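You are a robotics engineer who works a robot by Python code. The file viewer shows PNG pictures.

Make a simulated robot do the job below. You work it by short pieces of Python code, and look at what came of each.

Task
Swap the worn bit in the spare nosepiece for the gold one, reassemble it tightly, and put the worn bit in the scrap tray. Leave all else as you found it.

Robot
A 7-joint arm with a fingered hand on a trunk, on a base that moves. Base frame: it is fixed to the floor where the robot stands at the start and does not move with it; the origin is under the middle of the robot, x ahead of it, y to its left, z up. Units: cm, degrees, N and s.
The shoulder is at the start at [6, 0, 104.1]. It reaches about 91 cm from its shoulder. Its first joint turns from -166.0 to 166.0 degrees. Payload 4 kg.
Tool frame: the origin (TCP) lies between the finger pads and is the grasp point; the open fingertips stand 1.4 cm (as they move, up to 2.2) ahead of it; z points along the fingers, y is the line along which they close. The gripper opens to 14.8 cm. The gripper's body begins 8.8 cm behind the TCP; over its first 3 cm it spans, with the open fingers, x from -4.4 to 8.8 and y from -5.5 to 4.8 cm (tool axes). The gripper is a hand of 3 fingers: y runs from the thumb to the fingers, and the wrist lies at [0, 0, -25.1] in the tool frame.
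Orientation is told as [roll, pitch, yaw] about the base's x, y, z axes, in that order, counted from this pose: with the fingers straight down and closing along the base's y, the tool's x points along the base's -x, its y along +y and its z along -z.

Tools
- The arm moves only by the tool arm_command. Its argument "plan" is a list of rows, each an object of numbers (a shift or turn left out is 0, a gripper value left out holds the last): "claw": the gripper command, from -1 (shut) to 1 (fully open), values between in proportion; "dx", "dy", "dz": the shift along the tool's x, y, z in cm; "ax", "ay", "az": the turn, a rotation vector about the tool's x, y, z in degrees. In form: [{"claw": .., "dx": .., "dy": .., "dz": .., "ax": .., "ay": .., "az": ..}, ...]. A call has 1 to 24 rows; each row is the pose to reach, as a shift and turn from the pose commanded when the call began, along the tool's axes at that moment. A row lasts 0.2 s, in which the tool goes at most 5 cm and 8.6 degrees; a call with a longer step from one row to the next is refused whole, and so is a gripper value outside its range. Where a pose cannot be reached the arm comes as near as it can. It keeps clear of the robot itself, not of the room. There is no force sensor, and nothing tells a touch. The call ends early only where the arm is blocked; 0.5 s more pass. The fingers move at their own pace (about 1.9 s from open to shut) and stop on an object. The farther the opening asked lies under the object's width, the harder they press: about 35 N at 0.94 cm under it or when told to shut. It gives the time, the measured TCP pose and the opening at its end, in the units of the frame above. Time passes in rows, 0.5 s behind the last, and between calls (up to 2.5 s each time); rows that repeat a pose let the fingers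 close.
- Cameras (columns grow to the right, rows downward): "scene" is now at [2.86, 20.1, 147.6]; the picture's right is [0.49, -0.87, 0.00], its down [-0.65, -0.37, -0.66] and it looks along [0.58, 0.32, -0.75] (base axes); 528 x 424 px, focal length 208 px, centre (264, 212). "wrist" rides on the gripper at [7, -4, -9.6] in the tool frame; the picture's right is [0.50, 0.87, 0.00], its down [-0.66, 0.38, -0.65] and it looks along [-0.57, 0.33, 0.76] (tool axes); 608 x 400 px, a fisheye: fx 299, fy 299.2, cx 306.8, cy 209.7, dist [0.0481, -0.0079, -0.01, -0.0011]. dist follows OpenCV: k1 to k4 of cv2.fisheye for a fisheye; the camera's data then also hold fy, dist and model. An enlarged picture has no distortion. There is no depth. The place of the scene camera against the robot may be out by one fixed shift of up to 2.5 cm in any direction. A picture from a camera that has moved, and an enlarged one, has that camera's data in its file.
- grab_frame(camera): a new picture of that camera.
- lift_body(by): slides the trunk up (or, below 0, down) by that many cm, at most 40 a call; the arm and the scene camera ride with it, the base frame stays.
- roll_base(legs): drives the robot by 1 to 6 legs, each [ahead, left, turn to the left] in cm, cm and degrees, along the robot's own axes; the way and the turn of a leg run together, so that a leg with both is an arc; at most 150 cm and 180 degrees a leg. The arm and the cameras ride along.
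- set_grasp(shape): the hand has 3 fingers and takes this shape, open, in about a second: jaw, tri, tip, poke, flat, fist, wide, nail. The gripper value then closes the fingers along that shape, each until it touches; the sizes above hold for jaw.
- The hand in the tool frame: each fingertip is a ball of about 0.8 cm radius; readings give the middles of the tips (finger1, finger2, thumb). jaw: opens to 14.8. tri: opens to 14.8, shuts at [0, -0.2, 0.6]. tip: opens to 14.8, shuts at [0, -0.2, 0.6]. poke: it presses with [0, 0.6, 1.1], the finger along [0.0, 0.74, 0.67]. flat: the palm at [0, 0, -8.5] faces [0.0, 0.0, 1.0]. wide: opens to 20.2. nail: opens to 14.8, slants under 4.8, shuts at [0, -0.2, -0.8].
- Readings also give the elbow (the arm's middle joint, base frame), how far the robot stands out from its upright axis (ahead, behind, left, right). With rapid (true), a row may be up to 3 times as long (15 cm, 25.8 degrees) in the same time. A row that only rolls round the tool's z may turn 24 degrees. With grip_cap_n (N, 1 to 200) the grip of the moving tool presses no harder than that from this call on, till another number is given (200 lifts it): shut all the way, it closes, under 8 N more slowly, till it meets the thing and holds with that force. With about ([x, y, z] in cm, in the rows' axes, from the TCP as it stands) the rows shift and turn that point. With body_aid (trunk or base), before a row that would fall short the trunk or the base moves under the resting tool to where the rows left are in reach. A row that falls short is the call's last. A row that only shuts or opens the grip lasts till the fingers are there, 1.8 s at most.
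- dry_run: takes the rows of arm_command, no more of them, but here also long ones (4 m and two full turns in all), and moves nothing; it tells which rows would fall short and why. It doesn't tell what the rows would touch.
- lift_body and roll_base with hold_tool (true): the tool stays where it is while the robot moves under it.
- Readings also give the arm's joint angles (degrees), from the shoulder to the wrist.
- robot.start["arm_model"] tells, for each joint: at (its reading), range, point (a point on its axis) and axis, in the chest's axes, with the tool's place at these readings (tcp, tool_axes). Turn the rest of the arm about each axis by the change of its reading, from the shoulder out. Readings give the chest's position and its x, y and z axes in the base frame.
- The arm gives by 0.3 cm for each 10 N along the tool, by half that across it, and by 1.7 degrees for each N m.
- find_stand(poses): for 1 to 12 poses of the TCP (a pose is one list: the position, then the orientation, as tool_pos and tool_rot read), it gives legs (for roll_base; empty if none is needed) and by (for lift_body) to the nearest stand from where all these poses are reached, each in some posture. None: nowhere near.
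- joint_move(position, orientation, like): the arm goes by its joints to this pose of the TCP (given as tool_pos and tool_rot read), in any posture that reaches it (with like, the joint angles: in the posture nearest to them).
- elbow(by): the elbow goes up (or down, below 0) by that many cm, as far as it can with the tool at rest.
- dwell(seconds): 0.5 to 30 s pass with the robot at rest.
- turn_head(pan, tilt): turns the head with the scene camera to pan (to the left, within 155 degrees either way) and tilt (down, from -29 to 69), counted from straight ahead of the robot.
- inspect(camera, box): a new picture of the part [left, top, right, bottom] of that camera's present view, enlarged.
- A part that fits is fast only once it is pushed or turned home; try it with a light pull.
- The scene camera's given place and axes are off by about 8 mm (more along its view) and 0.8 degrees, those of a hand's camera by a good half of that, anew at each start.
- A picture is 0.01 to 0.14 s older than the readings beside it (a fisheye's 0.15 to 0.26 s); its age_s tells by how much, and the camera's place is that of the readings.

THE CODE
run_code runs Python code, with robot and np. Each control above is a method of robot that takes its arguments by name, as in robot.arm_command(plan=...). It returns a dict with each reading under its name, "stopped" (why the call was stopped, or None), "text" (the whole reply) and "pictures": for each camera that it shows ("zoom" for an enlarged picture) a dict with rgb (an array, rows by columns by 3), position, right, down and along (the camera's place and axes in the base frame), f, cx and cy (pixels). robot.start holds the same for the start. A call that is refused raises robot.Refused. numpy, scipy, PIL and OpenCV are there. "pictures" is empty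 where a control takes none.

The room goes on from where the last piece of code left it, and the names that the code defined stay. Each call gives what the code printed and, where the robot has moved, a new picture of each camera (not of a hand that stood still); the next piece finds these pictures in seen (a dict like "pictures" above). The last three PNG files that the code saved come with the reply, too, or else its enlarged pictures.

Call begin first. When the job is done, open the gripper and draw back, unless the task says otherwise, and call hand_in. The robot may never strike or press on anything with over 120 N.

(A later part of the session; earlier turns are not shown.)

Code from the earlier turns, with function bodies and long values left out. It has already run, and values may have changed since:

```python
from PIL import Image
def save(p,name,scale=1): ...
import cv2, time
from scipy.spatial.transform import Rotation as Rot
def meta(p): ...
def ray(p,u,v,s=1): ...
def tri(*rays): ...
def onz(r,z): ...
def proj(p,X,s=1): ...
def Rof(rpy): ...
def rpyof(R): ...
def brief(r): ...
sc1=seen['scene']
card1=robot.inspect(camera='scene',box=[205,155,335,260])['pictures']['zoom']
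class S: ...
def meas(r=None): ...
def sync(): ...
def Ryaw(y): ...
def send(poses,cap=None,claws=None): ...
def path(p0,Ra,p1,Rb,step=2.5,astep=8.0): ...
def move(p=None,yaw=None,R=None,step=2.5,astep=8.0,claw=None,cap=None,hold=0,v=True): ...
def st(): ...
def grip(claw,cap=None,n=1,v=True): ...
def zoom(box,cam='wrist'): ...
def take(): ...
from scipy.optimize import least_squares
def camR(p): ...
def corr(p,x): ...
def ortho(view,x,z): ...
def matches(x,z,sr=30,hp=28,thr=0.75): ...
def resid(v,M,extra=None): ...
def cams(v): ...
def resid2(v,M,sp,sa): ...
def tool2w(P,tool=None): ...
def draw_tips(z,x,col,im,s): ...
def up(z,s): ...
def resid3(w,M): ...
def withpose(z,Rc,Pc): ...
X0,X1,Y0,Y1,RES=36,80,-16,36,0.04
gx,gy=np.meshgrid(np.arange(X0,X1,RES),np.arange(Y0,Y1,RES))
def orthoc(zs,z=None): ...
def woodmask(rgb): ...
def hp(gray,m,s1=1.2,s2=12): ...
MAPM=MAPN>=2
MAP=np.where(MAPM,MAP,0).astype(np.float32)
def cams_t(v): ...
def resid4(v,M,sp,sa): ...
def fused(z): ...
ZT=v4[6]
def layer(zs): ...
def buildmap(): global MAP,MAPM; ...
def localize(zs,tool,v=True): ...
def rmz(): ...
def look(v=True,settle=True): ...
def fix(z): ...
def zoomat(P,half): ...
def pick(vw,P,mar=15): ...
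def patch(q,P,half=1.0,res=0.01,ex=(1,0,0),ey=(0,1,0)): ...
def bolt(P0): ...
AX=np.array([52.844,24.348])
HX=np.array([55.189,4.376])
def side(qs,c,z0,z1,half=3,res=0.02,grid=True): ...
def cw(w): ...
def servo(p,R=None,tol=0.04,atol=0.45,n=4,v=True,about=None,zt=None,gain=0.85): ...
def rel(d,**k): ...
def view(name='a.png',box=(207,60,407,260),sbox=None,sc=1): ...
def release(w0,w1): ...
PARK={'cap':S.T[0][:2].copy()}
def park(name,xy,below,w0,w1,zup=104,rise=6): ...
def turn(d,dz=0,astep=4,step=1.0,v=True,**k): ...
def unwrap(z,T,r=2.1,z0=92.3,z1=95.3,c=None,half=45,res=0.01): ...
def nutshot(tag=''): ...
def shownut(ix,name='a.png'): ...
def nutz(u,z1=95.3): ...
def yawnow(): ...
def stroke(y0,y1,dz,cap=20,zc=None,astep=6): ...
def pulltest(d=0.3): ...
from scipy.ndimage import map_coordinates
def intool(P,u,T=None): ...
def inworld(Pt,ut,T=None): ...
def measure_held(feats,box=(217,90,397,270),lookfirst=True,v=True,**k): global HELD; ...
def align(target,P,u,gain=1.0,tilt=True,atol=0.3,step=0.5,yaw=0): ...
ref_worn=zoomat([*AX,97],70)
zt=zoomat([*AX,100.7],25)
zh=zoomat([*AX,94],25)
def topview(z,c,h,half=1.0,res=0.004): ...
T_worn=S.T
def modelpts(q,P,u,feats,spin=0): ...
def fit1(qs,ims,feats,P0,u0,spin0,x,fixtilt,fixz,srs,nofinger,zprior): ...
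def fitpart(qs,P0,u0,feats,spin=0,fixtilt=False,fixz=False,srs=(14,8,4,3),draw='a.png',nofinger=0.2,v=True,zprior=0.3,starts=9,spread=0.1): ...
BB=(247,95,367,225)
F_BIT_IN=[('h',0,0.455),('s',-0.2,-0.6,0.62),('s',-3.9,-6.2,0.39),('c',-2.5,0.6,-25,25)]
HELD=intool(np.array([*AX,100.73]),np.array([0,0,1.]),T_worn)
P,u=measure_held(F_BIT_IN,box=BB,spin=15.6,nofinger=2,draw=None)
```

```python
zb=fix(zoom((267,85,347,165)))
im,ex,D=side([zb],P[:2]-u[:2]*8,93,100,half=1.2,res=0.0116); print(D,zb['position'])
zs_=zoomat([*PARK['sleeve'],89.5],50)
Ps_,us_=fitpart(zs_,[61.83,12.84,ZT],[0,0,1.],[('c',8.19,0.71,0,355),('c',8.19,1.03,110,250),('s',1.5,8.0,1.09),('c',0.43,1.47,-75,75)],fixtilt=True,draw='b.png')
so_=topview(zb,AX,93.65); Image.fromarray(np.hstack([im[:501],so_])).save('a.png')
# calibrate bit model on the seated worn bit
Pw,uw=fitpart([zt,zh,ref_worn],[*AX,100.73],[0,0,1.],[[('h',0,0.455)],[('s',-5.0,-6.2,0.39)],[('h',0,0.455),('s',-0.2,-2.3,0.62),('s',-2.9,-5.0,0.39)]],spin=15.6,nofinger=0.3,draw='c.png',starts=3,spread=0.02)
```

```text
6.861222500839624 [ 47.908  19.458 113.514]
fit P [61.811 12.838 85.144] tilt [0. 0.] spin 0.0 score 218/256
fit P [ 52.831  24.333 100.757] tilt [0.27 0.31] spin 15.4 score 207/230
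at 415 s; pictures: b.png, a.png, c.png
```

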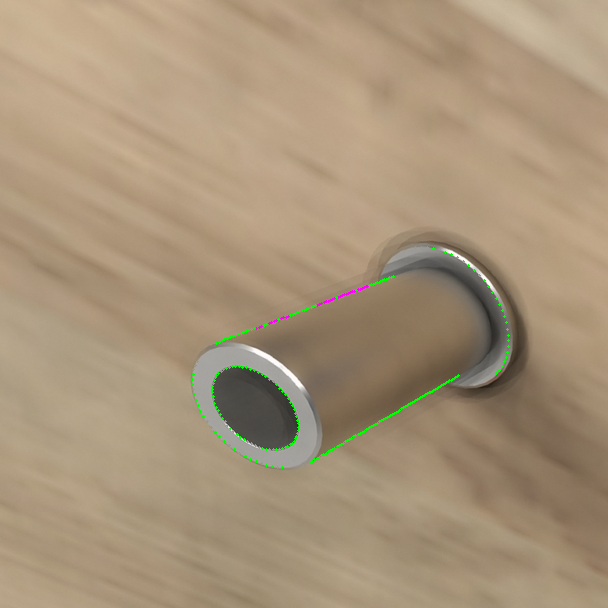

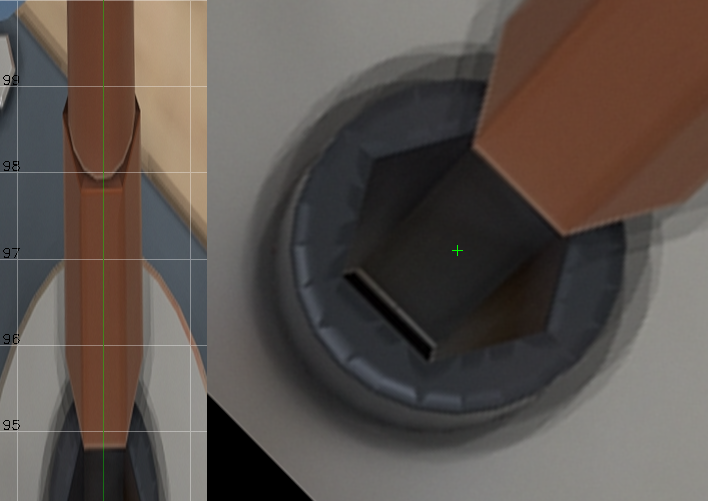

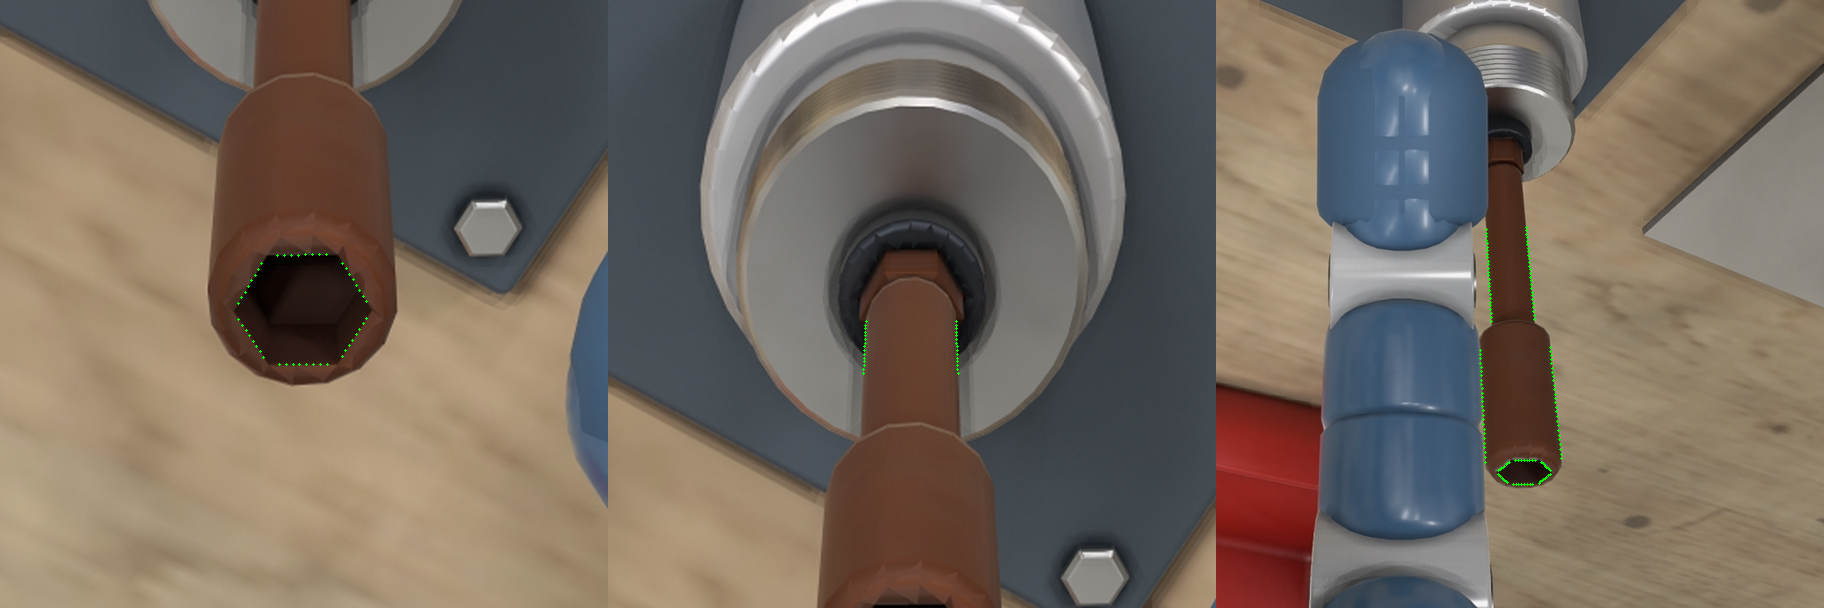

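```python
def scanr(q,P,mk,rs,spin=15.5):
    out=[]
    ims=[cv2.GaussianBlur(q['rgb'].astype(np.float32),(0,0),0.8)]
    for r_ in rs:
        sc,x,_,obs,so=fit1([q],ims,[mk(r_)],np.array(P,float),np.array([0,0,1.]),spin,np.zeros(6),True,True,(8,4,4),False,0.3)
        out.append((round(r_,3),round(float(np.mean(so.fun[:-6]**2)),2),x[:2].round(3).tolist()))
    return sorted(out,key=lambda t:t[1])[:2]
print('hex top',scanr(zt,[*AX,100.73],lambda r_:[('h',0,r_)],np.arange(0.44,0.475,0.004)))
print('head',scanr(zt,[*AX,100.73],lambda r_:[('s',-0.3,-2.2,r_)],np.arange(0.60,0.64,0.004)))
print('shaft',scanr(zh,[*AX,100.73],lambda r_:[('s',-3.9,-6.2,r_)],np.arange(0.37,0.405,0.004)))
print('shaft2',scanr(ref_worn,[*AX,100.73],lambda r_:[('s',-2.9,-5.0,r_)],np.arange(0.37,0.405,0.004)))
print('socket',scanr(zb,[*AX,93.65],lambda r_:[('c',0,r_,-130,130)],np.arange(0.62,0.69,0.004)))
zz=fix(zoom(BB))
for Rh in (0.43,0.44,0.45,0.46):
    F_BIT=[('h',0,0.455),('s',-0.2,-0.6,0.62),('s',-3.9,-6.2,0.39),('hs',-6.6,-8.9,Rh)]
    P,u=fitpart(zz,*inworld(*HELD),F_BIT,spin=15.5,nofinger=2,starts=3,spread=0.03,draw=None)
for L in (8.9,9.0,9.1):
    fitpart(zz,*inworld(*HELD),F_BIT[:3]+[('hs',-6.6,-8.8,0.45),('hb',-L,0.45),('c',-2.5,0.6,-25,25),('c',-6.42,0.39,-60,60)],spin=15.5,nofinger=2,starts=3,spread=0.03,draw='a.png' if L==9.0 else None)
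print(S.T[0])
```

```text
hex top [(np.float64(0.456), 0.1, [-0.003, -0.005]), (np.float64(0.452), 0.43, [-0.004, -0.006])]
head [(np.float64(0.616), 0.11, [-0.108, -0.115]), (np.float64(0.636), 0.11, [0.051, 0.041])]
shaft [(np.float64(0.39), 0.2, [-0.056, -0.06]), (np.float64(0.394), 0.21, [-0.007, -0.011])]
shaft2 [(np.float64(0.382), 0.08, [-0.199, -0.244]), (np.float64(0.39), 0.08, [0.034, 0.04])]
socket [(np.float64(0.664), 1.11, [0.012, 0.024]), (np.float64(0.668), 1.15, [0.013, 0.027])]
fit P [ 52.742  24.406 105.051] tilt [0.81 1.86] spin 15.4 score 124/168
fit P [ 52.755  24.419 105.029] tilt [0.38 1.41] spin 15.3 score 143/168
fit P [ 52.768  24.432 105.005] tilt [-0.04  0.97] spin 15.3 score 149/167
fit P [ 52.781  24.445 104.984] tilt [-0.51  0.47] spin 15.3 score 144/166
fit P [ 52.774  24.438 104.996] tilt [-0.47  0.53] spin 15.3 score 169/198
fit P [ 52.779  24.444 104.987] tilt [0.11 1.13] spin 15.5 score 173/213
fit P [ 52.77   24.434 105.003] tilt [-0.02  0.99] spin 15.4 score 179/213
[ 52.852  24.175 104.031]
at 415 s; pictures: a.png
```

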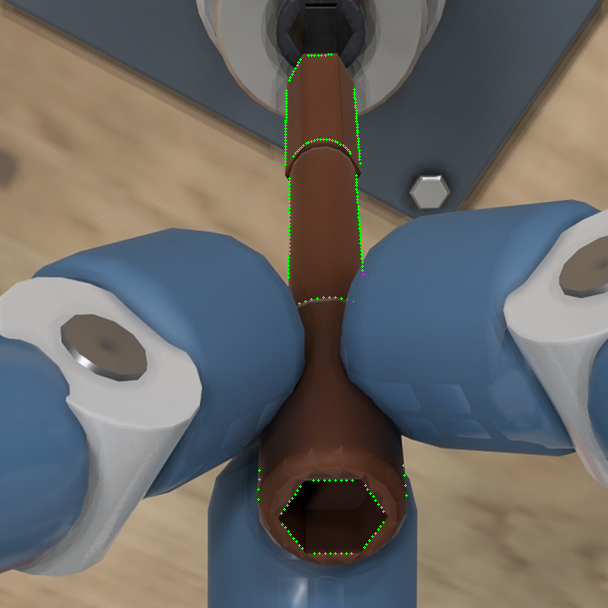

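```python
LB=9.1
F_BIT=[('h',0,0.456),('s',-0.2,-0.6,0.625),('s',-3.9,-6.2,0.394),('hs',-6.6,-8.8,0.454),('hb',-LB,0.454)]
P,u=fitpart(zz,*inworld(*HELD),F_BIT,spin=15.5,nofinger=2,starts=3,spread=0.03,draw=None); HELD=intool(P,u); print(HELD)
rel([0,0,3],v=False); move([51,5,107],v=False); move([50,-4,103],v=False); look()
zc_=zoomat([*PARK['cap'],87.5],35)
F_CAP=[('c',4.52,0.55,0,355),('s',0.15,1.9,1.48),('c',0.05,1.48,-70,70)]
Pc,uc=fitpart(zc_,[*PARK['cap'],ZT],[0,0,1.],F_CAP,fixtilt=True,zprior=0.02,nofinger=False)
```

```text
fit P [ 52.794  24.459 104.961] tilt [0.06 1.07] spin 15.4 score 157/181
(array([-0.016,  0.284, -0.931]), array([-0.004,  0.012, -1.   ]))
loc n 492 med 0.0032 pos [ 49.89   -3.839 103.149] rpy [-0.3   0.1  14.89] vs reading [-0.082  0.069  0.006]
fit P [51.912 -6.929 85.151] tilt [0. 0.] spin 0.0 score 117/141
at 419 s; pictures: scene, wrist, a.png
```

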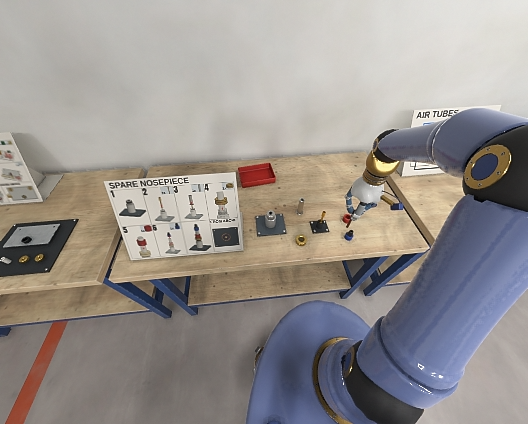

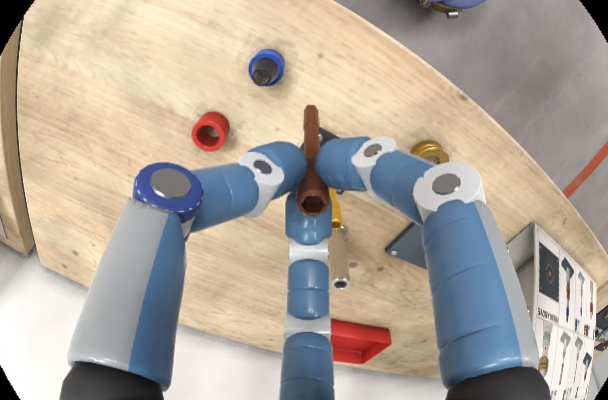

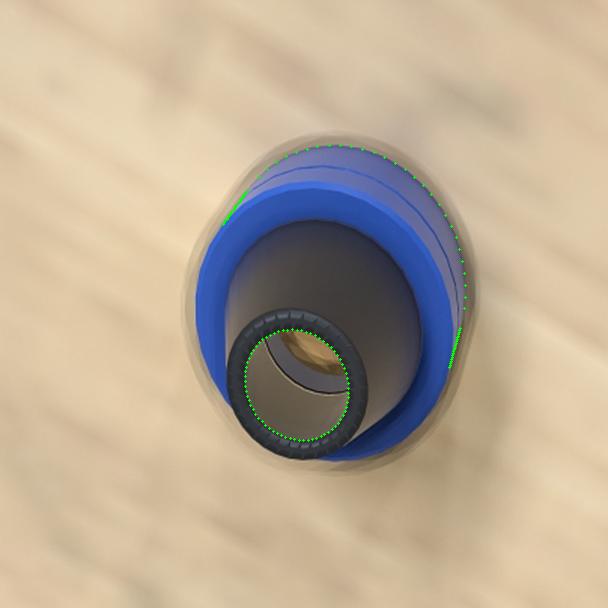

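```python
PARK['cap']=Pc[:2].copy()
def bit_now(**k):
    kw=dict(box=BB,spin=S.spin,nofinger=2,starts=4,spread=0.04); kw.update(k); ft=kw.pop('feats',F_BIT)
    P,u=measure_held(ft,**kw); tip=P-LB*u; print('   tip',tip); return tip,u
def goal_iter(fn,target,tol=0.04,n=5,atol=0.5,gain=0.8,zt=0.1):
    for i in range(n+1):
        P,u=fn(); e=np.array(target)-P
        if (np.linalg.norm(e[:2])<tol and abs(e[2])<zt and np.degrees(np.linalg.norm(u[:2]))<atol) or i==n: break
        align(target,P,u,gain=gain if np.linalg.norm(e)<0.4 else 1,atol=atol)
    return P,u
S.spin=15.4
P,u=inworld(*HELD); align([*PARK['cap'],91.5],P-LB*u,u,step=1.0)
tip,u=goal_iter(bit_now,[*PARK['cap'],90.0]); view('b.png')
```

```text
fit P [ 51.852  -6.922 100.569] tilt [ 0.2  -0.22] spin 14.6 score 157/181
   tip [51.821 -6.887 91.469]
fit P [52.031 -7.003 99.151] tilt [ 0.33 -0.63] spin 14.8 score 141/180
   tip [51.978 -6.903 90.051]
fit P [51.916 -7.    99.115] tilt [ 0.2 -0.6] spin 15.1 score 154/179
   tip [51.885 -6.905 90.016]
fit P [51.826 -6.871 99.106] tilt [-0.39  0.17] spin 15.3 score 154/179
   tip [51.888 -6.897 90.006]
at 425 s; pictures: scene, wrist, a.png, b.png
```

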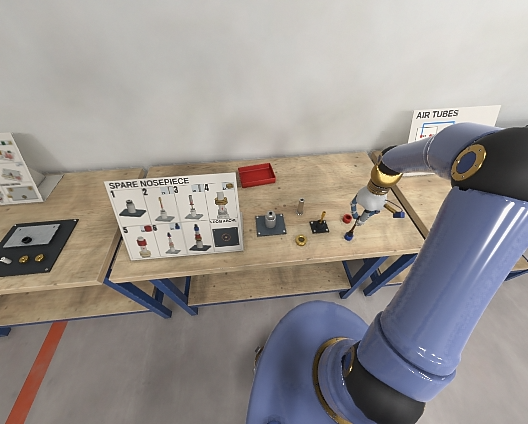

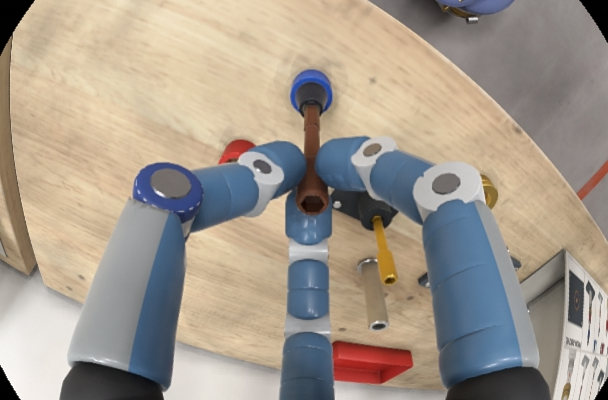

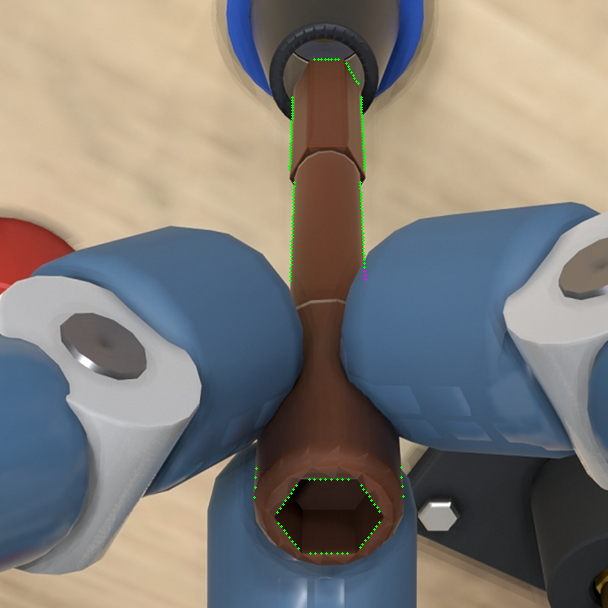

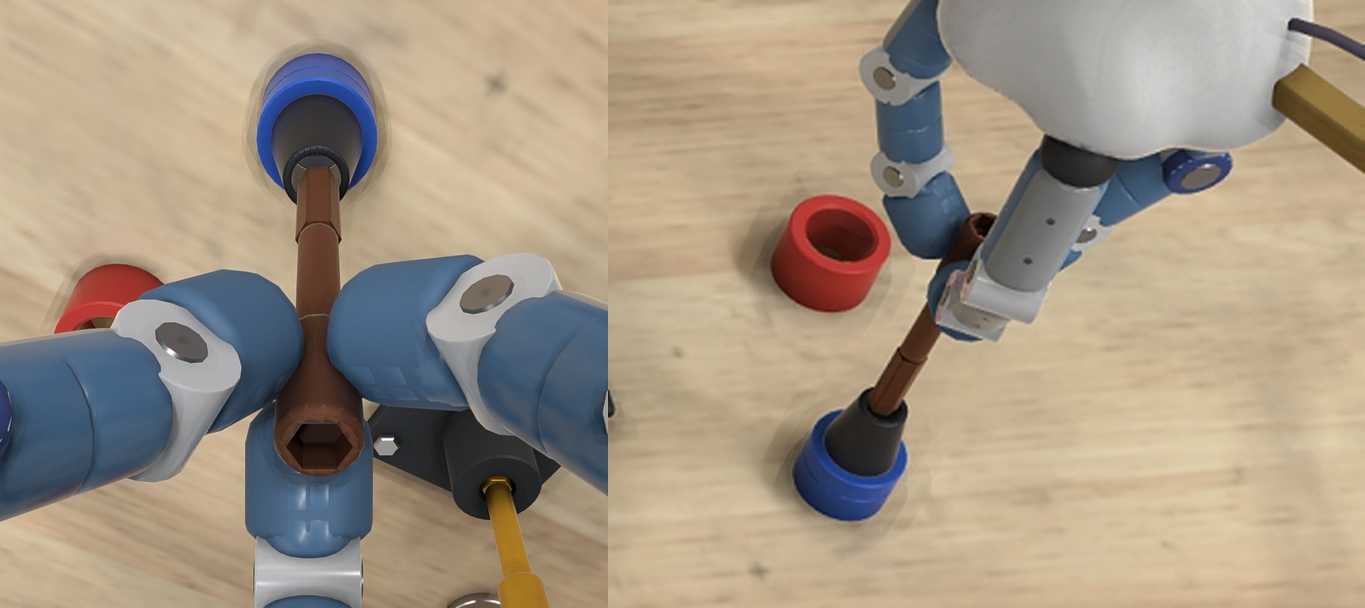

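```python
F_BIT_IN=[('h',0,0.456),('s',-0.2,-0.6,0.625),('s',-3.9,-6.2,0.394),('hs',-6.6,-7.3,0.454)]
rel([0,0,-0.7],step=0.12,v=False); tip,u=bit_now(feats=F_BIT_IN,draw=None); st(); print(S.T[0]); view('b.png')
```

```text
fit P [51.938 -6.929 99.094] tilt [-0.15 -0.3 ] spin 15.4 score 111/121
   tip [51.963 -6.882 89.994]
t 427.0 pos [51.8  -7.24 97.95] rot [-0.6, -0.7, 14.9] err [-0.265  0.021  0.648] [-0.23 -0.22 -0.11] w 0.96 q7 -107.4
[51.932 -7.155 97.99 ]
at 427 s; pictures: scene, wrist, b.png
```

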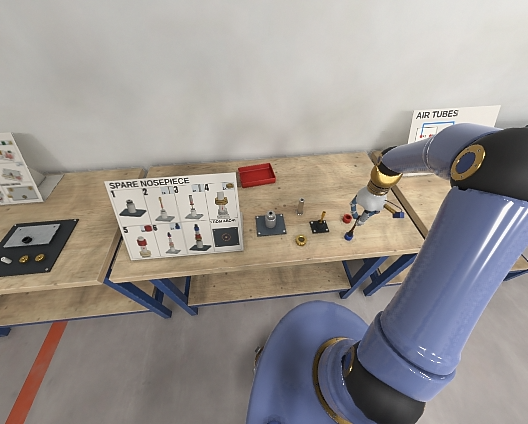

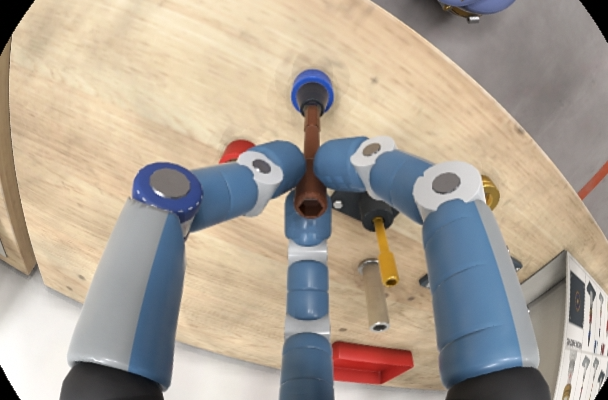

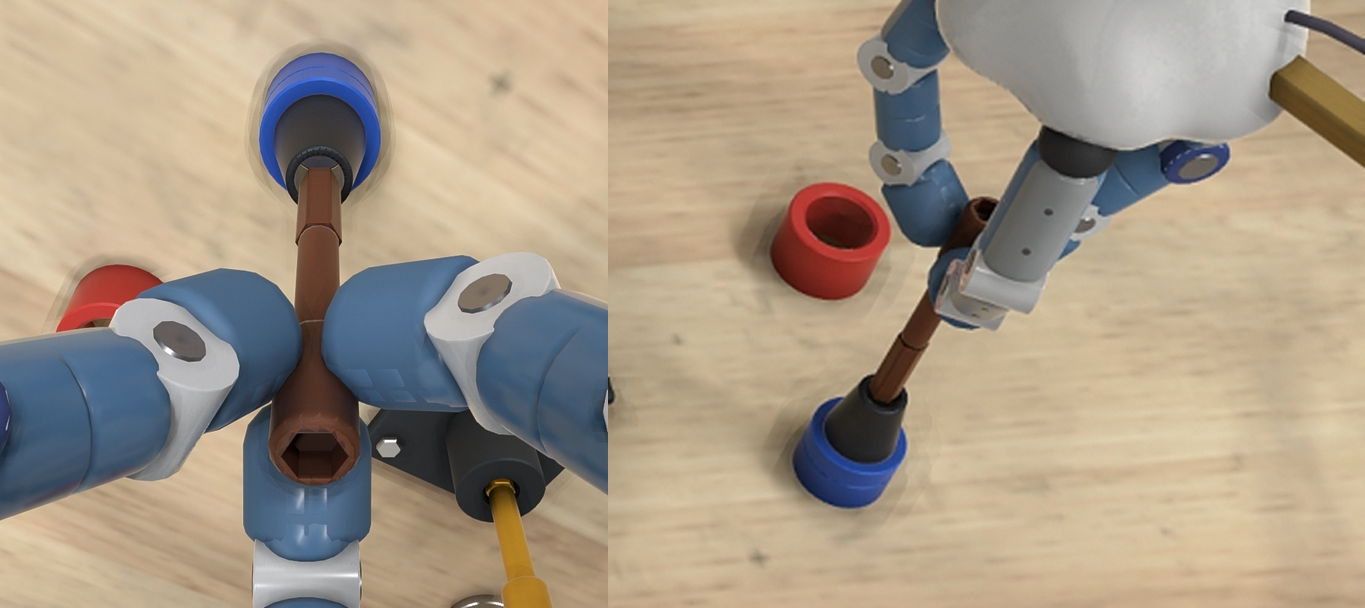

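```python
sA=zoom([338,220,362,242],'scene'); wA=fix(zoom((282,65,342,135))); TA=S.T
rel([0,0,1.5],step=0.3,v=False); tip,u=bit_now(draw=None); st(); print(S.T[0],HELD)
sB=zoom([338,220,362,242],'scene'); rmz()
Image.fromarray(np.hstack([sA['rgb'],sB['rgb']]).astype(np.uint8)).save('a.png'); save(wA,'b.png')
```

```text
fit P [51.957 -6.951 99.938] tilt [0.58 1.06] spin 16.4 score 148/179
   tip [51.865 -7.119 90.84 ]
t 428.8 pos [51.82 -7.34 98.75] rot [-0.5, -0.5, 14.8] err [-0.245 -0.079 -0.052] [-0.19  0.   -0.21] w 0.92 q7 -107.5
[51.932 -7.203 98.947] (array([-0.098,  0.229, -0.992]), array([-0.023,  0.007, -1.   ]))
at 429 s; pictures: scene, wrist, a.png, b.png
```

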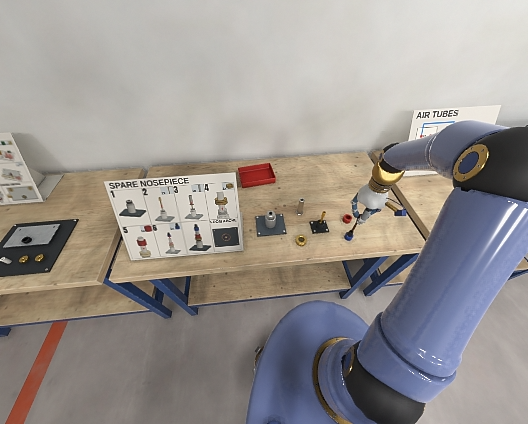

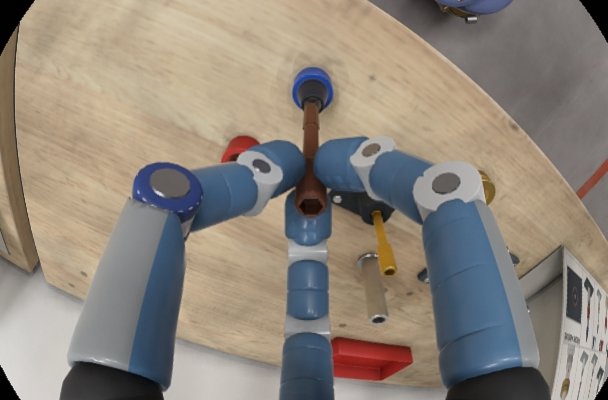

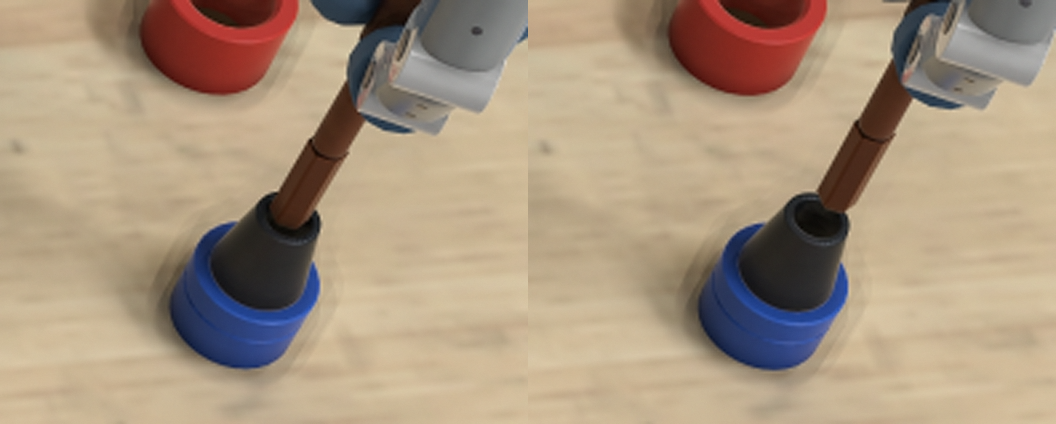

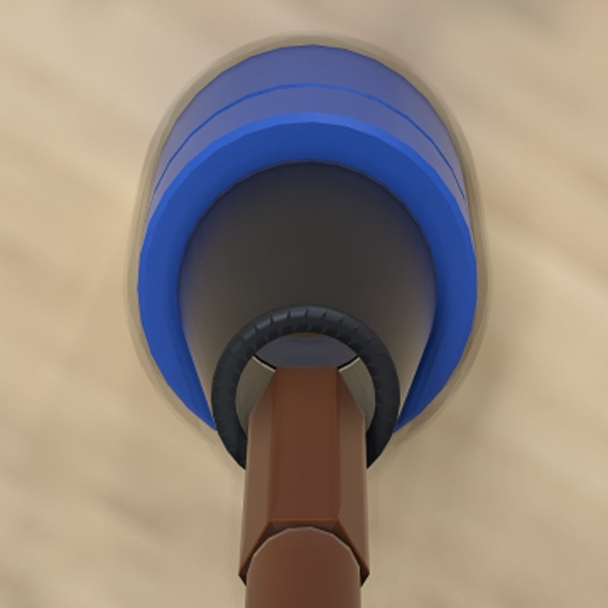

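```python
SBOX=([235,195,290,250],[280,185,335,240],[325,180,380,235],[285,225,340,262],[335,215,385,255])
def loc_cam(zs,Rc,Pc,srs=(14,4),thr=0.6,sp=0.3,sa=0.3,v=True):
    H=30
    okm=cv2.blur(MAPM.astype(np.float32),(2*H+1,2*H+1),borderType=cv2.BORDER_CONSTANT)>0.995
    Mb=cv2.GaussianBlur(MAP,(0,0),1.3); R_0,P_0=Rc.copy(),Pc.copy()
    for sr in srs:
        h=layer([withpose(z,Rc,Pc) for z in zs]); m=~np.isnan(h); h=np.nan_to_num(h).astype(np.float32)
        ok=okm&(cv2.blur(m.astype(np.float32),(2*H+1,2*H+1),borderType=cv2.BORDER_CONSTANT)>0.995)
        A=[];B=[]
        for cy in range(H+sr,gx.shape[0]-H-sr-1,30):
            for cx in range(H+sr,gx.shape[1]-H-sr-1,30):
                if not ok[cy,cx]: continue
                c=cv2.matchTemplate(Mb[cy-H-sr:cy+H+sr+1,cx-H-sr:cx+H+sr+1],h[cy-H:cy+H+1,cx-H:cx+H+1],cv2.TM_CCOEFF_NORMED)
                j,i=np.unravel_index(c.argmax(),c.shape)
                if c[j,i]<thr or not(0<i<2*sr and 0<j<2*sr): continue
                w=c[j-1:j+2,i-1:i+2]; g_=np.array([(w[1,2]-w[1,0])/2,(w[2,1]-w[0,1])/2]); hxy=(w[2,2]-w[2,0]-w[0,2]+w[0,0])/4
                Hh=np.array([[w[1,2]-2*w[1,1]+w[1,0],hxy],[hxy,w[2,1]-2*w[1,1]+w[0,1]]]); d=-np.linalg.solve(Hh,g_)
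                if np.abs(d).max()>1.5: continue
                Pa=np.array([X0+cx*RES,Y0+cy*RES,ZT]); A.append(Rc.T@(Pa-Pc)); B.append(Pa[:2]+(np.array([i-sr,j-sr])+d)*RES)
        A=np.array(A);B=np.array(B)
        def f(n):
            Rn=Rot.from_rotvec(np.radians(n[3:])).as_matrix()@Rc; o=Pc+n[:3]; D=A@Rn.T
            e=((o+D*((ZT-o[2])/D[:,2])[:,None])[:,:2]-B).ravel()/0.015
            return np.concatenate([np.sign(e)*np.sqrt(2*np.log1p(e*e/2)),(o-P_0)/sp,Rot.from_matrix(Rn@R_0.T).as_rotvec(degrees=True)/sa])
        def f0(n):
            Rn=Rot.from_rotvec(np.radians(n[3:])).as_matrix()@Rc; o=Pc+n[:3]; D=A@Rn.T
            return np.concatenate([((o+D*((ZT-o[2])/D[:,2])[:,None])[:,:2]-B).ravel(),(o-P_0)/sp*0.05,n[3:]/sa*0.05])
        n=least_squares(f0,np.zeros(6),loss='soft_l1',f_scale=0.05).x
        s=least_squares(f,n); n=s.x; Pc=Pc+n[:3]; Rc=Rot.from_rotvec(np.radians(n[3:])).as_matrix()@Rc
    if v: print('scene loc n',len(A),'med',np.median(np.abs(s.fun[:-6])).round(2),Pc)
    return Rc,Pc
szs=[zoom(b,'scene') for b in SBOX]; rmz()
# rough start from three bolts seen in card1
pts=np.array([[47.574,28.181,86.35],[58.114,20.515,86.35],[52.482,6.326,85.96],[53.858,1.319,85.96],[*AX,104.8],[*HX,95.15]]); px=np.array([[439,630],[618,483],[888,611],[990,602],[538,303],[967,460]])
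Rs0=camR(card1); U,_,Vt=np.linalg.svd(Rs0); Rs0=U@Vt
so=least_squares(lambda n:np.concatenate([(proj(withpose(card1,Rot.from_rotvec(np.radians(n[3:])).as_matrix()@Rs0,card1['position']+n[:3]),pts,2)-px).ravel(),n[:3]/2,n[3:]]),np.zeros(6)); print(so.x,np.abs(so.fun[:-6]).max())
SR,SP=loc_cam(szs,Rot.from_rotvec(np.radians(so.x[3:])).as_matrix()@Rs0,card1['position']+so.x[:3],srs=(14,6,4),sp=1,sa=1)
qA=withpose(sA,SR,SP); qB=withpose(sB,SR,SP)
fitpart(qB,[*PARK['cap'],ZT],[0,0,1.],[('c',4.52,0.55,-120,120),('s',0.15,1.9,1.48),('c',0.05,1.48,-80,80)],fixtilt=True,fixz=True,nofinger=False,starts=2,spread=0.02,draw=None)
zz=fix(zoom(BB)); rmz(); P,u=inworld(*HELD)
for L in (8.9,9.0,9.1,9.2,9.3,9.4,9.5):
    Pq,uq=fitpart([zz,qB],P,u,[F_BIT[:4]+[('hb',-L,0.454)],[('s',-4.8,-6.2,0.394),('hs',-6.6,-8.6,0.454),('hb',-L,0.454)]],spin=S.spin,nofinger=2,starts=3,spread=0.03,draw=None,srs=(8,4,3)); print(L,Pq-L*uq)
```

```text
[ 0.089  1.263 -0.195  0.612 -0.33  -0.568] 0.3968460398469347
scene loc n 667 med 0.31 [  3.595  18.184 156.852]
fit P [51.938 -6.972 85.124] tilt [ 0. -0.] spin 0.0 score 93/122
fit P [51.938 -6.969 99.97 ] tilt [0.23 0.72] spin 16.3 score 227/255
8.9 [51.902 -7.081 91.071]
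fit P [51.97  -6.938 99.915] tilt [0.53 1.  ] spin 16.2 score 218/267
9.0 [51.888 -7.095 90.916]
fit P [51.974 -6.935 99.909] tilt [0.55 1.02] spin 16.5 score 223/278
9.1 [51.886 -7.096 90.811]
fit P [51.97  -6.938 99.915] tilt [0.51 0.99] spin 16.4 score 229/278
9.2 [51.888 -7.097 90.716]
fit P [51.956 -6.951 99.939] tilt [0.39 0.88] spin 16.1 score 242/277
9.3 [51.893 -7.094 90.64 ]
fit P [51.926 -6.98  99.99 ] tilt [0.13 0.63] spin 16.2 score 246/278
9.4 [51.905 -7.084 90.591]
fit P [ 51.901  -7.005 100.034] tilt [-0.1   0.42] spin 16.2 score 226/277
9.5 [51.916 -7.075 90.534]
at 429 s; pictures: 1156_zoom.png, 1157_zoom.png, 1158_zoom.png
```

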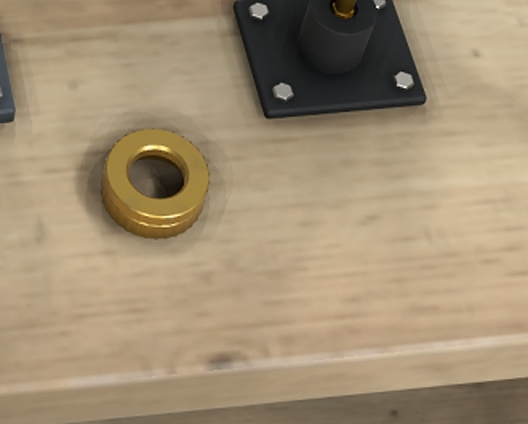

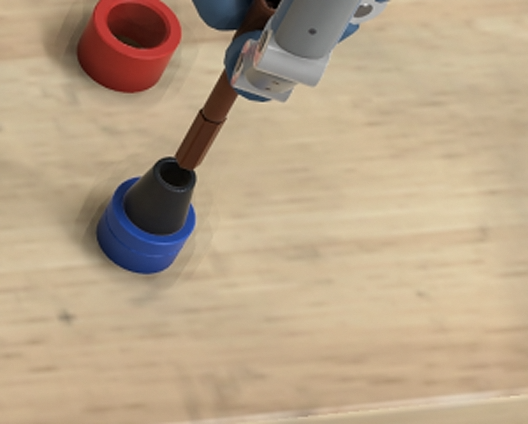

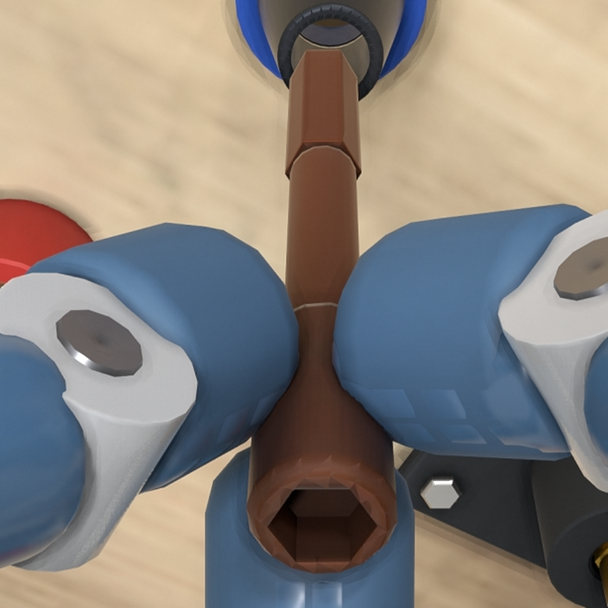

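```python
LB=9.4
print('cap wrist'); PcA,_=fitpart(wA,[*PARK['cap'],ZT],[0,0,1.],[('c',4.52,0.55,-100,100),('s',0.15,1.9,1.48),('c',0.05,1.48,-70,70)],fixtilt=True,zprior=0.1,nofinger=False,starts=2,spread=0.02,draw=None)
fitpart([wA,qA],[*PARK['cap'],ZT],[0,0,1.],[('c',4.52,0.55,-90,90),('s',0.15,1.9,1.48),('c',0.05,1.48,-70,70)],fixtilt=True,zprior=0.1,nofinger=False,starts=2,spread=0.02,draw='b.png')
ft=[('s',-5.6,-6.2,0.394),('hs',-6.6,-8.6,0.454),('hb',-LB,0.454),('c',-6.42,0.394,-60,60)]
for h in (6.4,6.5,6.6):
    ft[-1]=('c',-h,0.394,-60,60)
    Pq,uq=fitpart([wA,qA],[51.938,-6.929,99.094],[0,0,1.],ft,spin=15.5,nofinger=2,starts=5,spread=0.03,draw='a.png',srs=(8,4,3)); print(Pq-LB*uq)
```

```text
cap wrist
fit P [51.901 -6.953 85.226] tilt [ 0. -0.] spin 0.0 score 90/110
Traceback (most recent call last):
  File "code59", line 3, in <module>
    fitpart([wA,qA],[*PARK['cap'],ZT],[0,0,1.],[('c',4.52,0.55,-90,90),('s',0.15,1.9,1.48),('c',0.05,1.48,-70,70)],fixtilt=True,zprior=0.1,nofinger=False,starts=2,spread=0.02,draw='b.png')
    ~~~~~~~^^^^^^^^^^^^^^^^^^^^^^^^^^^^^^^^^^^^^^^^^^^^^^^^^^^^^^^^^^^^^^^^^^^^^^^^^^^^^^^^^^^^^^^^^^^^^^^^^^^^^^^^^^^^^^^^^^^^^^^^^^^^^^^^^^^^^^^^^^^^^^^^^^^^^^^^^^^^^^^^^^^^^^^^^^^^^^^^^
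  File "code50", line 63, in fitpart
    Image.fromarray(np.hstack(out)).save(draw)
                    ~~~~~~~~~^^^^^
ValueError: all the input array dimensions except for the concatenation axis must match exactly, but along dimension 0, the array at index 0 has size 608 and the array at index 1 has size 424
at 429 s; pictures: none, as the robot has not moved
```

```python
def hcat(ims):
    H=max(i.shape[0] for i in ims); return np.hstack([np.pad(i.astype(np.uint8),((0,H-i.shape[0]),(0,0),(0,0))) for i in ims])
def fitpart(qs,P0,u0,feats,spin=0,fixtilt=False,fixz=False,srs=(14,8,4,3),draw='a.png',nofinger=0.2,v=True,zprior=0.3,starts=9,spread=0.1):
    if isinstance(qs,dict): qs=[qs]
    if not isinstance(feats[0],list): feats=[feats]*len(qs)
    P0=np.array(P0,float); u0=np.array(u0,float); rg=np.random.default_rng(1)
    ims=[cv2.GaussianBlur(q['rgb'].astype(np.float32),(0,0),0.8) for q in qs]
    res=[]
    for i in range(starts):
        x=np.zeros(6) if i==0 else rg.normal(size=6)*np.array([spread,spread,0 if fixz else spread,0 if fixtilt else spread*8,0 if fixtilt else spread*8,2])
        res.append(fit1(qs,ims,feats,P0,u0,spin,x,fixtilt,fixz,srs,nofinger,zprior))
    sc,x,(P,u),obs,so=max(res,key=lambda t:t[0]); sp_=spin+x[5]
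    if any(f[0][0]=='h' for ft in feats for f in ft): S.spin=sp_
    S.score=sc/(len(so.fun)-6)
    if draw:
        out=[]
        for q,ft,(o,nn,ok) in zip(qs,feats,obs):
            im=np.ascontiguousarray(q['rgb'].astype(np.uint8)); W,_=modelpts(q,P,u,ft,sp_)
            for a,k in zip(proj(q,W),ok): cv2.circle(im,(int(round(a[0])),int(round(a[1]))),1,(0,255,0) if k else (255,0,255),-1)
            out.append(im)
        Image.fromarray(hcat(out)).save(draw)
    if v: print('fit P',P,'tilt',np.degrees(u[:2]).round(2),'spin %.1f score %.0f/%d'%(sp_,sc,len(so.fun)-6))
    return P,u
fitpart([wA,qA],[*PARK['cap'],ZT],[0,0,1.],[('c',4.52,0.55,-90,90),('s',0.15,1.9,1.48),('c',0.05,1.48,-70,70)],fixtilt=True,zprior=0.1,nofinger=False,starts=2,spread=0.02,draw='b.png')
ft=[('s',-5.6,-6.2,0.394),('hs',-6.6,-8.6,0.454),('hb',-LB,0.454),('c',-6.42,0.394,-60,60)]
for h in (6.4,6.5,6.6):
    ft[-1]=('c',-h,0.394,-60,60)
    Pq,uq=fitpart([wA,qA],[51.938,-6.929,99.094],[0,0,1.],ft,spin=15.5,nofinger=2,starts=5,spread=0.03,draw='a.png',srs=(8,4,3)); print(Pq-LB*uq)
```

```text
fit P [51.911 -6.941 85.178] tilt [0. 0.] spin 0.0 score 154/210
fit P [51.866 -6.985 99.197] tilt [-0.56 -0.63] spin 15.3 score 170/199
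[51.958 -6.881 89.798]
fit P [51.938 -6.936 99.265] tilt [-0.   -0.25] spin 15.2 score 168/197
[51.938 -6.896 89.865]
fit P [51.92  -6.949 99.242] tilt [-0.15 -0.36] spin 15.3 score 164/197
[51.945 -6.891 89.842]
at 429 s; pictures: b.png, a.png
```

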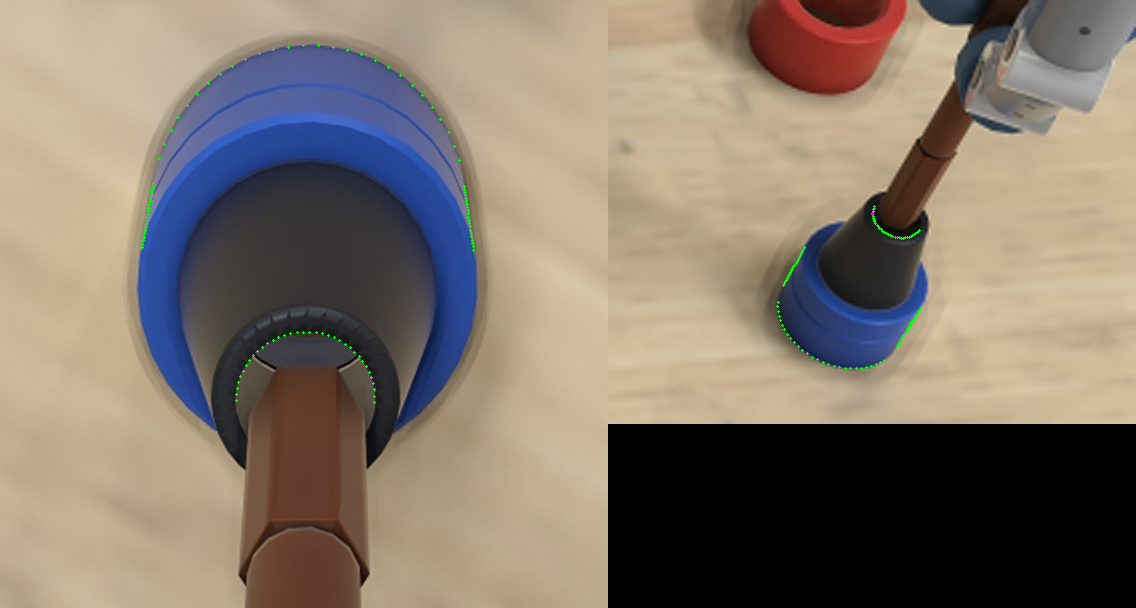

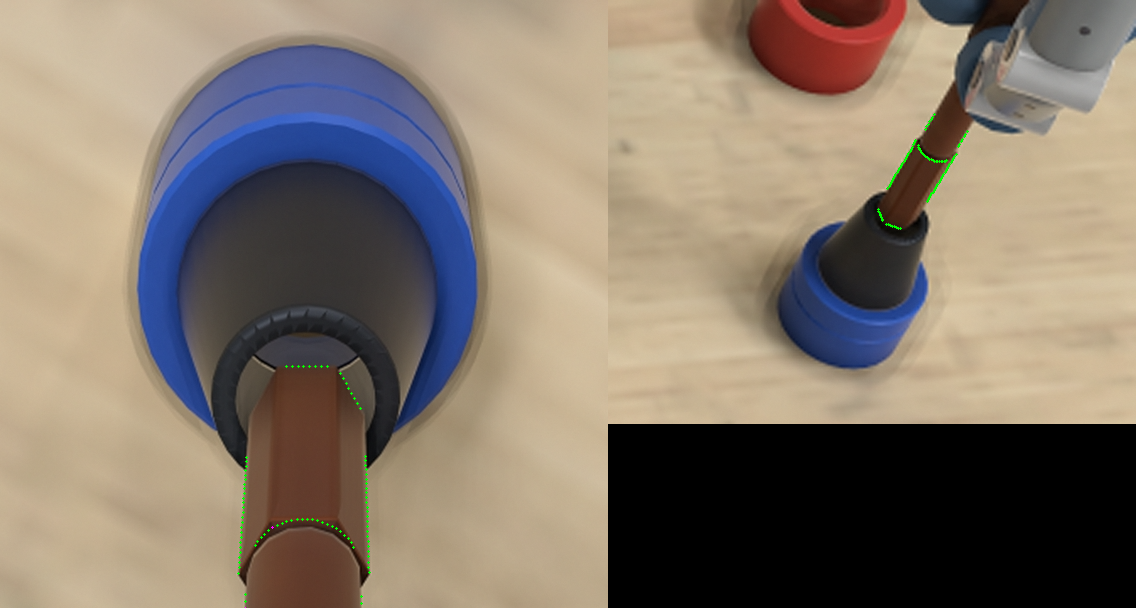

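```python
F_BIT=[('h',0,0.456),('s',-0.2,-0.6,0.625),('s',-3.9,-6.2,0.394),('hs',-6.6,-8.9,0.454),('hb',-9.38,0.454)]
F_BIT_S=[('s',-5.0,-6.2,0.394),('hs',-6.6,-8.8,0.454),('hb',-9.38,0.454)]
def szoom(P,half=22):
    s=withpose(sc1,SR,SP); u,v_=proj(s,P); z=zoom([u-half*1.245,v_-half,u+half*1.245,v_+half],'scene'); return withpose(z,SR,SP)
def bit2(fw=None,fs=None,draw='a.png',scene=True):
    global HELD
    look(v=False); P,u=inworld(*HELD); zz=fix(zoom(BB)); qs=[zz]; ft=[fw or F_BIT]
    if scene: qs.append(szoom(P-7*u)); ft.append(fs or F_BIT_S)
    rmz(); P,u=fitpart(qs,P,u,ft,spin=S.spin,nofinger=2,starts=4,spread=0.04,draw=draw,srs=(10,5,3)); HELD=intool(P,u); tip=P-LB*u; print('   tip',tip,'tcp',S.T[0]); return tip,u
PARK['cap']=np.array([51.91,-6.945])
tip,u=goal_iter(bit2,[*PARK['cap'],89.95],tol=0.035,n=6,atol=0.6)
```

```text
fit P [51.947 -6.953 99.924] tilt [0.02 0.79] spin 15.6 score 248/281
   tip [51.943 -7.083 90.525] tcp [51.942 -7.2   98.916]
fit P [51.907 -6.958 99.362] tilt [-0.12  0.06] spin 15.9 score 246/281
   tip [51.927 -6.968 89.962] tcp [51.927 -7.169 98.307]
at 431 s; pictures: scene, wrist, a.png
```

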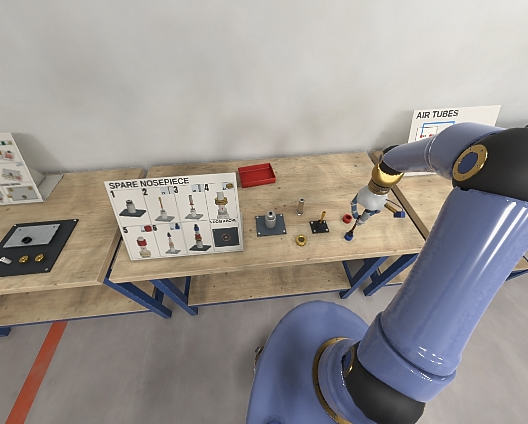

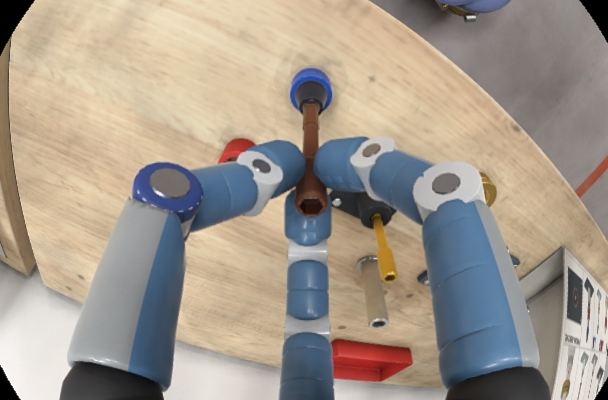

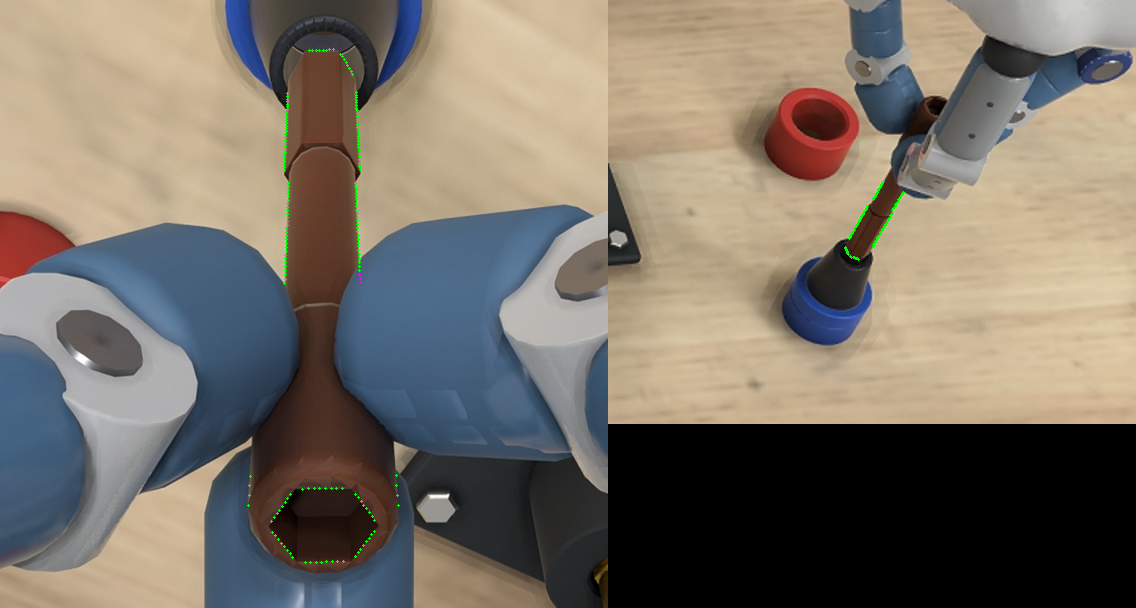

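```python
rel([0,0,-0.25],step=0.08,v=False); tip,u=bit2(draw=None)
rel([0,0,-0.25],step=0.08,v=False); tip,u=bit2(); st()
```

```text
fit P [51.901 -6.933 99.18 ] tilt [-0.6   0.23] spin 16.0 score 246/282
   tip [51.999 -6.971 89.781] tcp [51.952 -7.165 98.131]
fit P [51.896 -6.934 99.155] tilt [-0.63  0.11] spin 15.8 score 247/281
   tip [51.999 -6.952 89.755] tcp [51.941 -7.171 98.054]
t 433.9 pos [51.89 -7.32 98.03] rot [0.0, -0.6, 14.9] err [-0.139 -0.081  0.306] [-0.47  0.06 -0.1 ] w 0.89 q7 -107.8
at 434 s; pictures: scene, wrist, a.png
```

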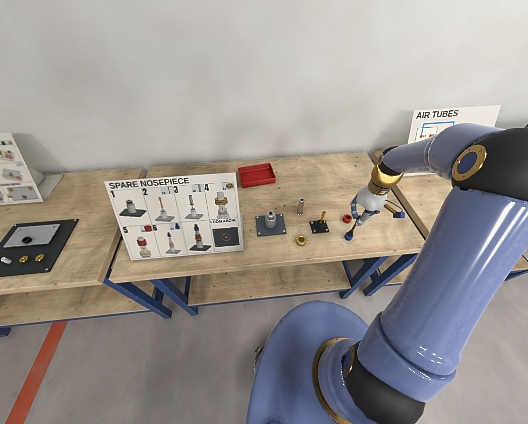

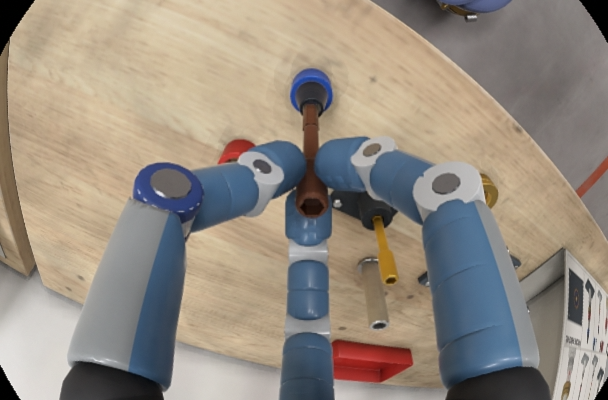

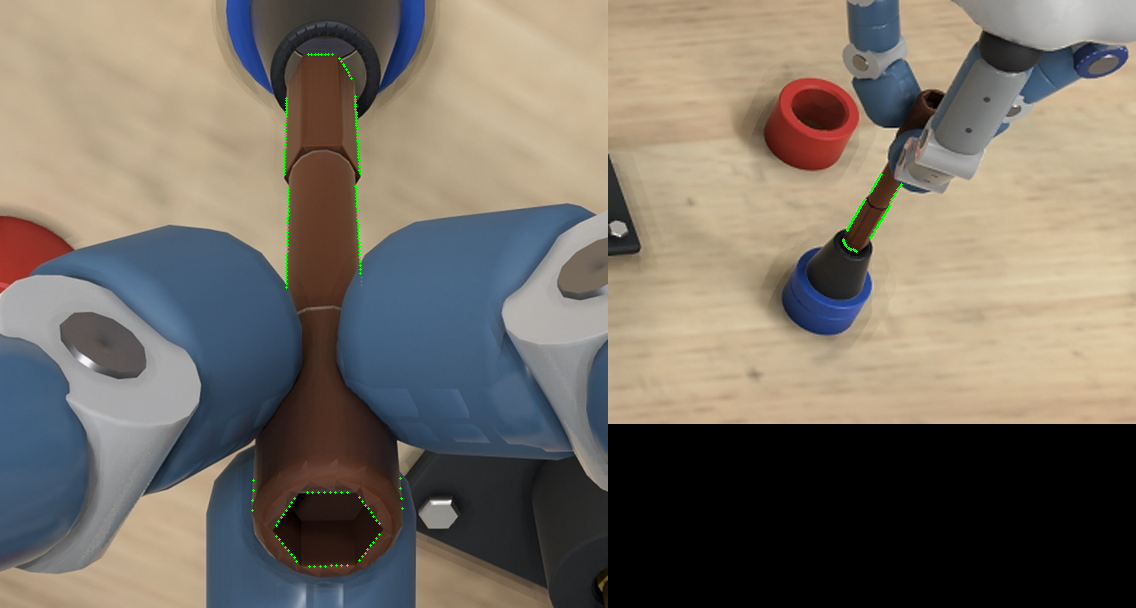

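```python
rel([0,0,1.5],step=0.3,v=False); move([52,-7,107],v=False); move([61.8,12.6,107],v=False)
PARK['sleeve']=np.array([61.811,12.838])
tip,u=bit2(draw=None,scene=False)
tip,u=goal_iter(bit2,[*PARK['sleeve'],93.8],tol=0.06,n=4,atol=0.6)
```

```text
fit P [ 61.66   12.681 107.924] tilt [-0.83  1.06] spin 15.3 score 171/184
   tip [61.796 12.507 98.527] tcp [ 61.684  12.356 106.912]
fit P [ 61.619  12.642 107.985] tilt [-0.95  0.95] spin 15.0 score 255/284
   tip [61.775 12.486 98.588] tcp [ 61.677  12.353 106.917]
fit P [ 61.872  12.984 103.277] tilt [-0.16  0.24] spin 14.8 score 244/284
   tip [61.898 12.945 93.877] tcp [ 61.915  12.707 102.202]
fit P [ 61.782  12.983 103.24 ] tilt [-0.29  0.18] spin 15.7 score 243/284
   tip [61.829 12.954 93.84 ] tcp [ 61.836  12.7   102.167]
fit P [ 61.733  12.853 103.171] tilt [-0.27  0.2 ] spin 15.7 score 242/284
   tip [61.778 12.821 93.771] tcp [ 61.78   12.563 102.109]
at 445 s; pictures: scene, wrist, a.png
```

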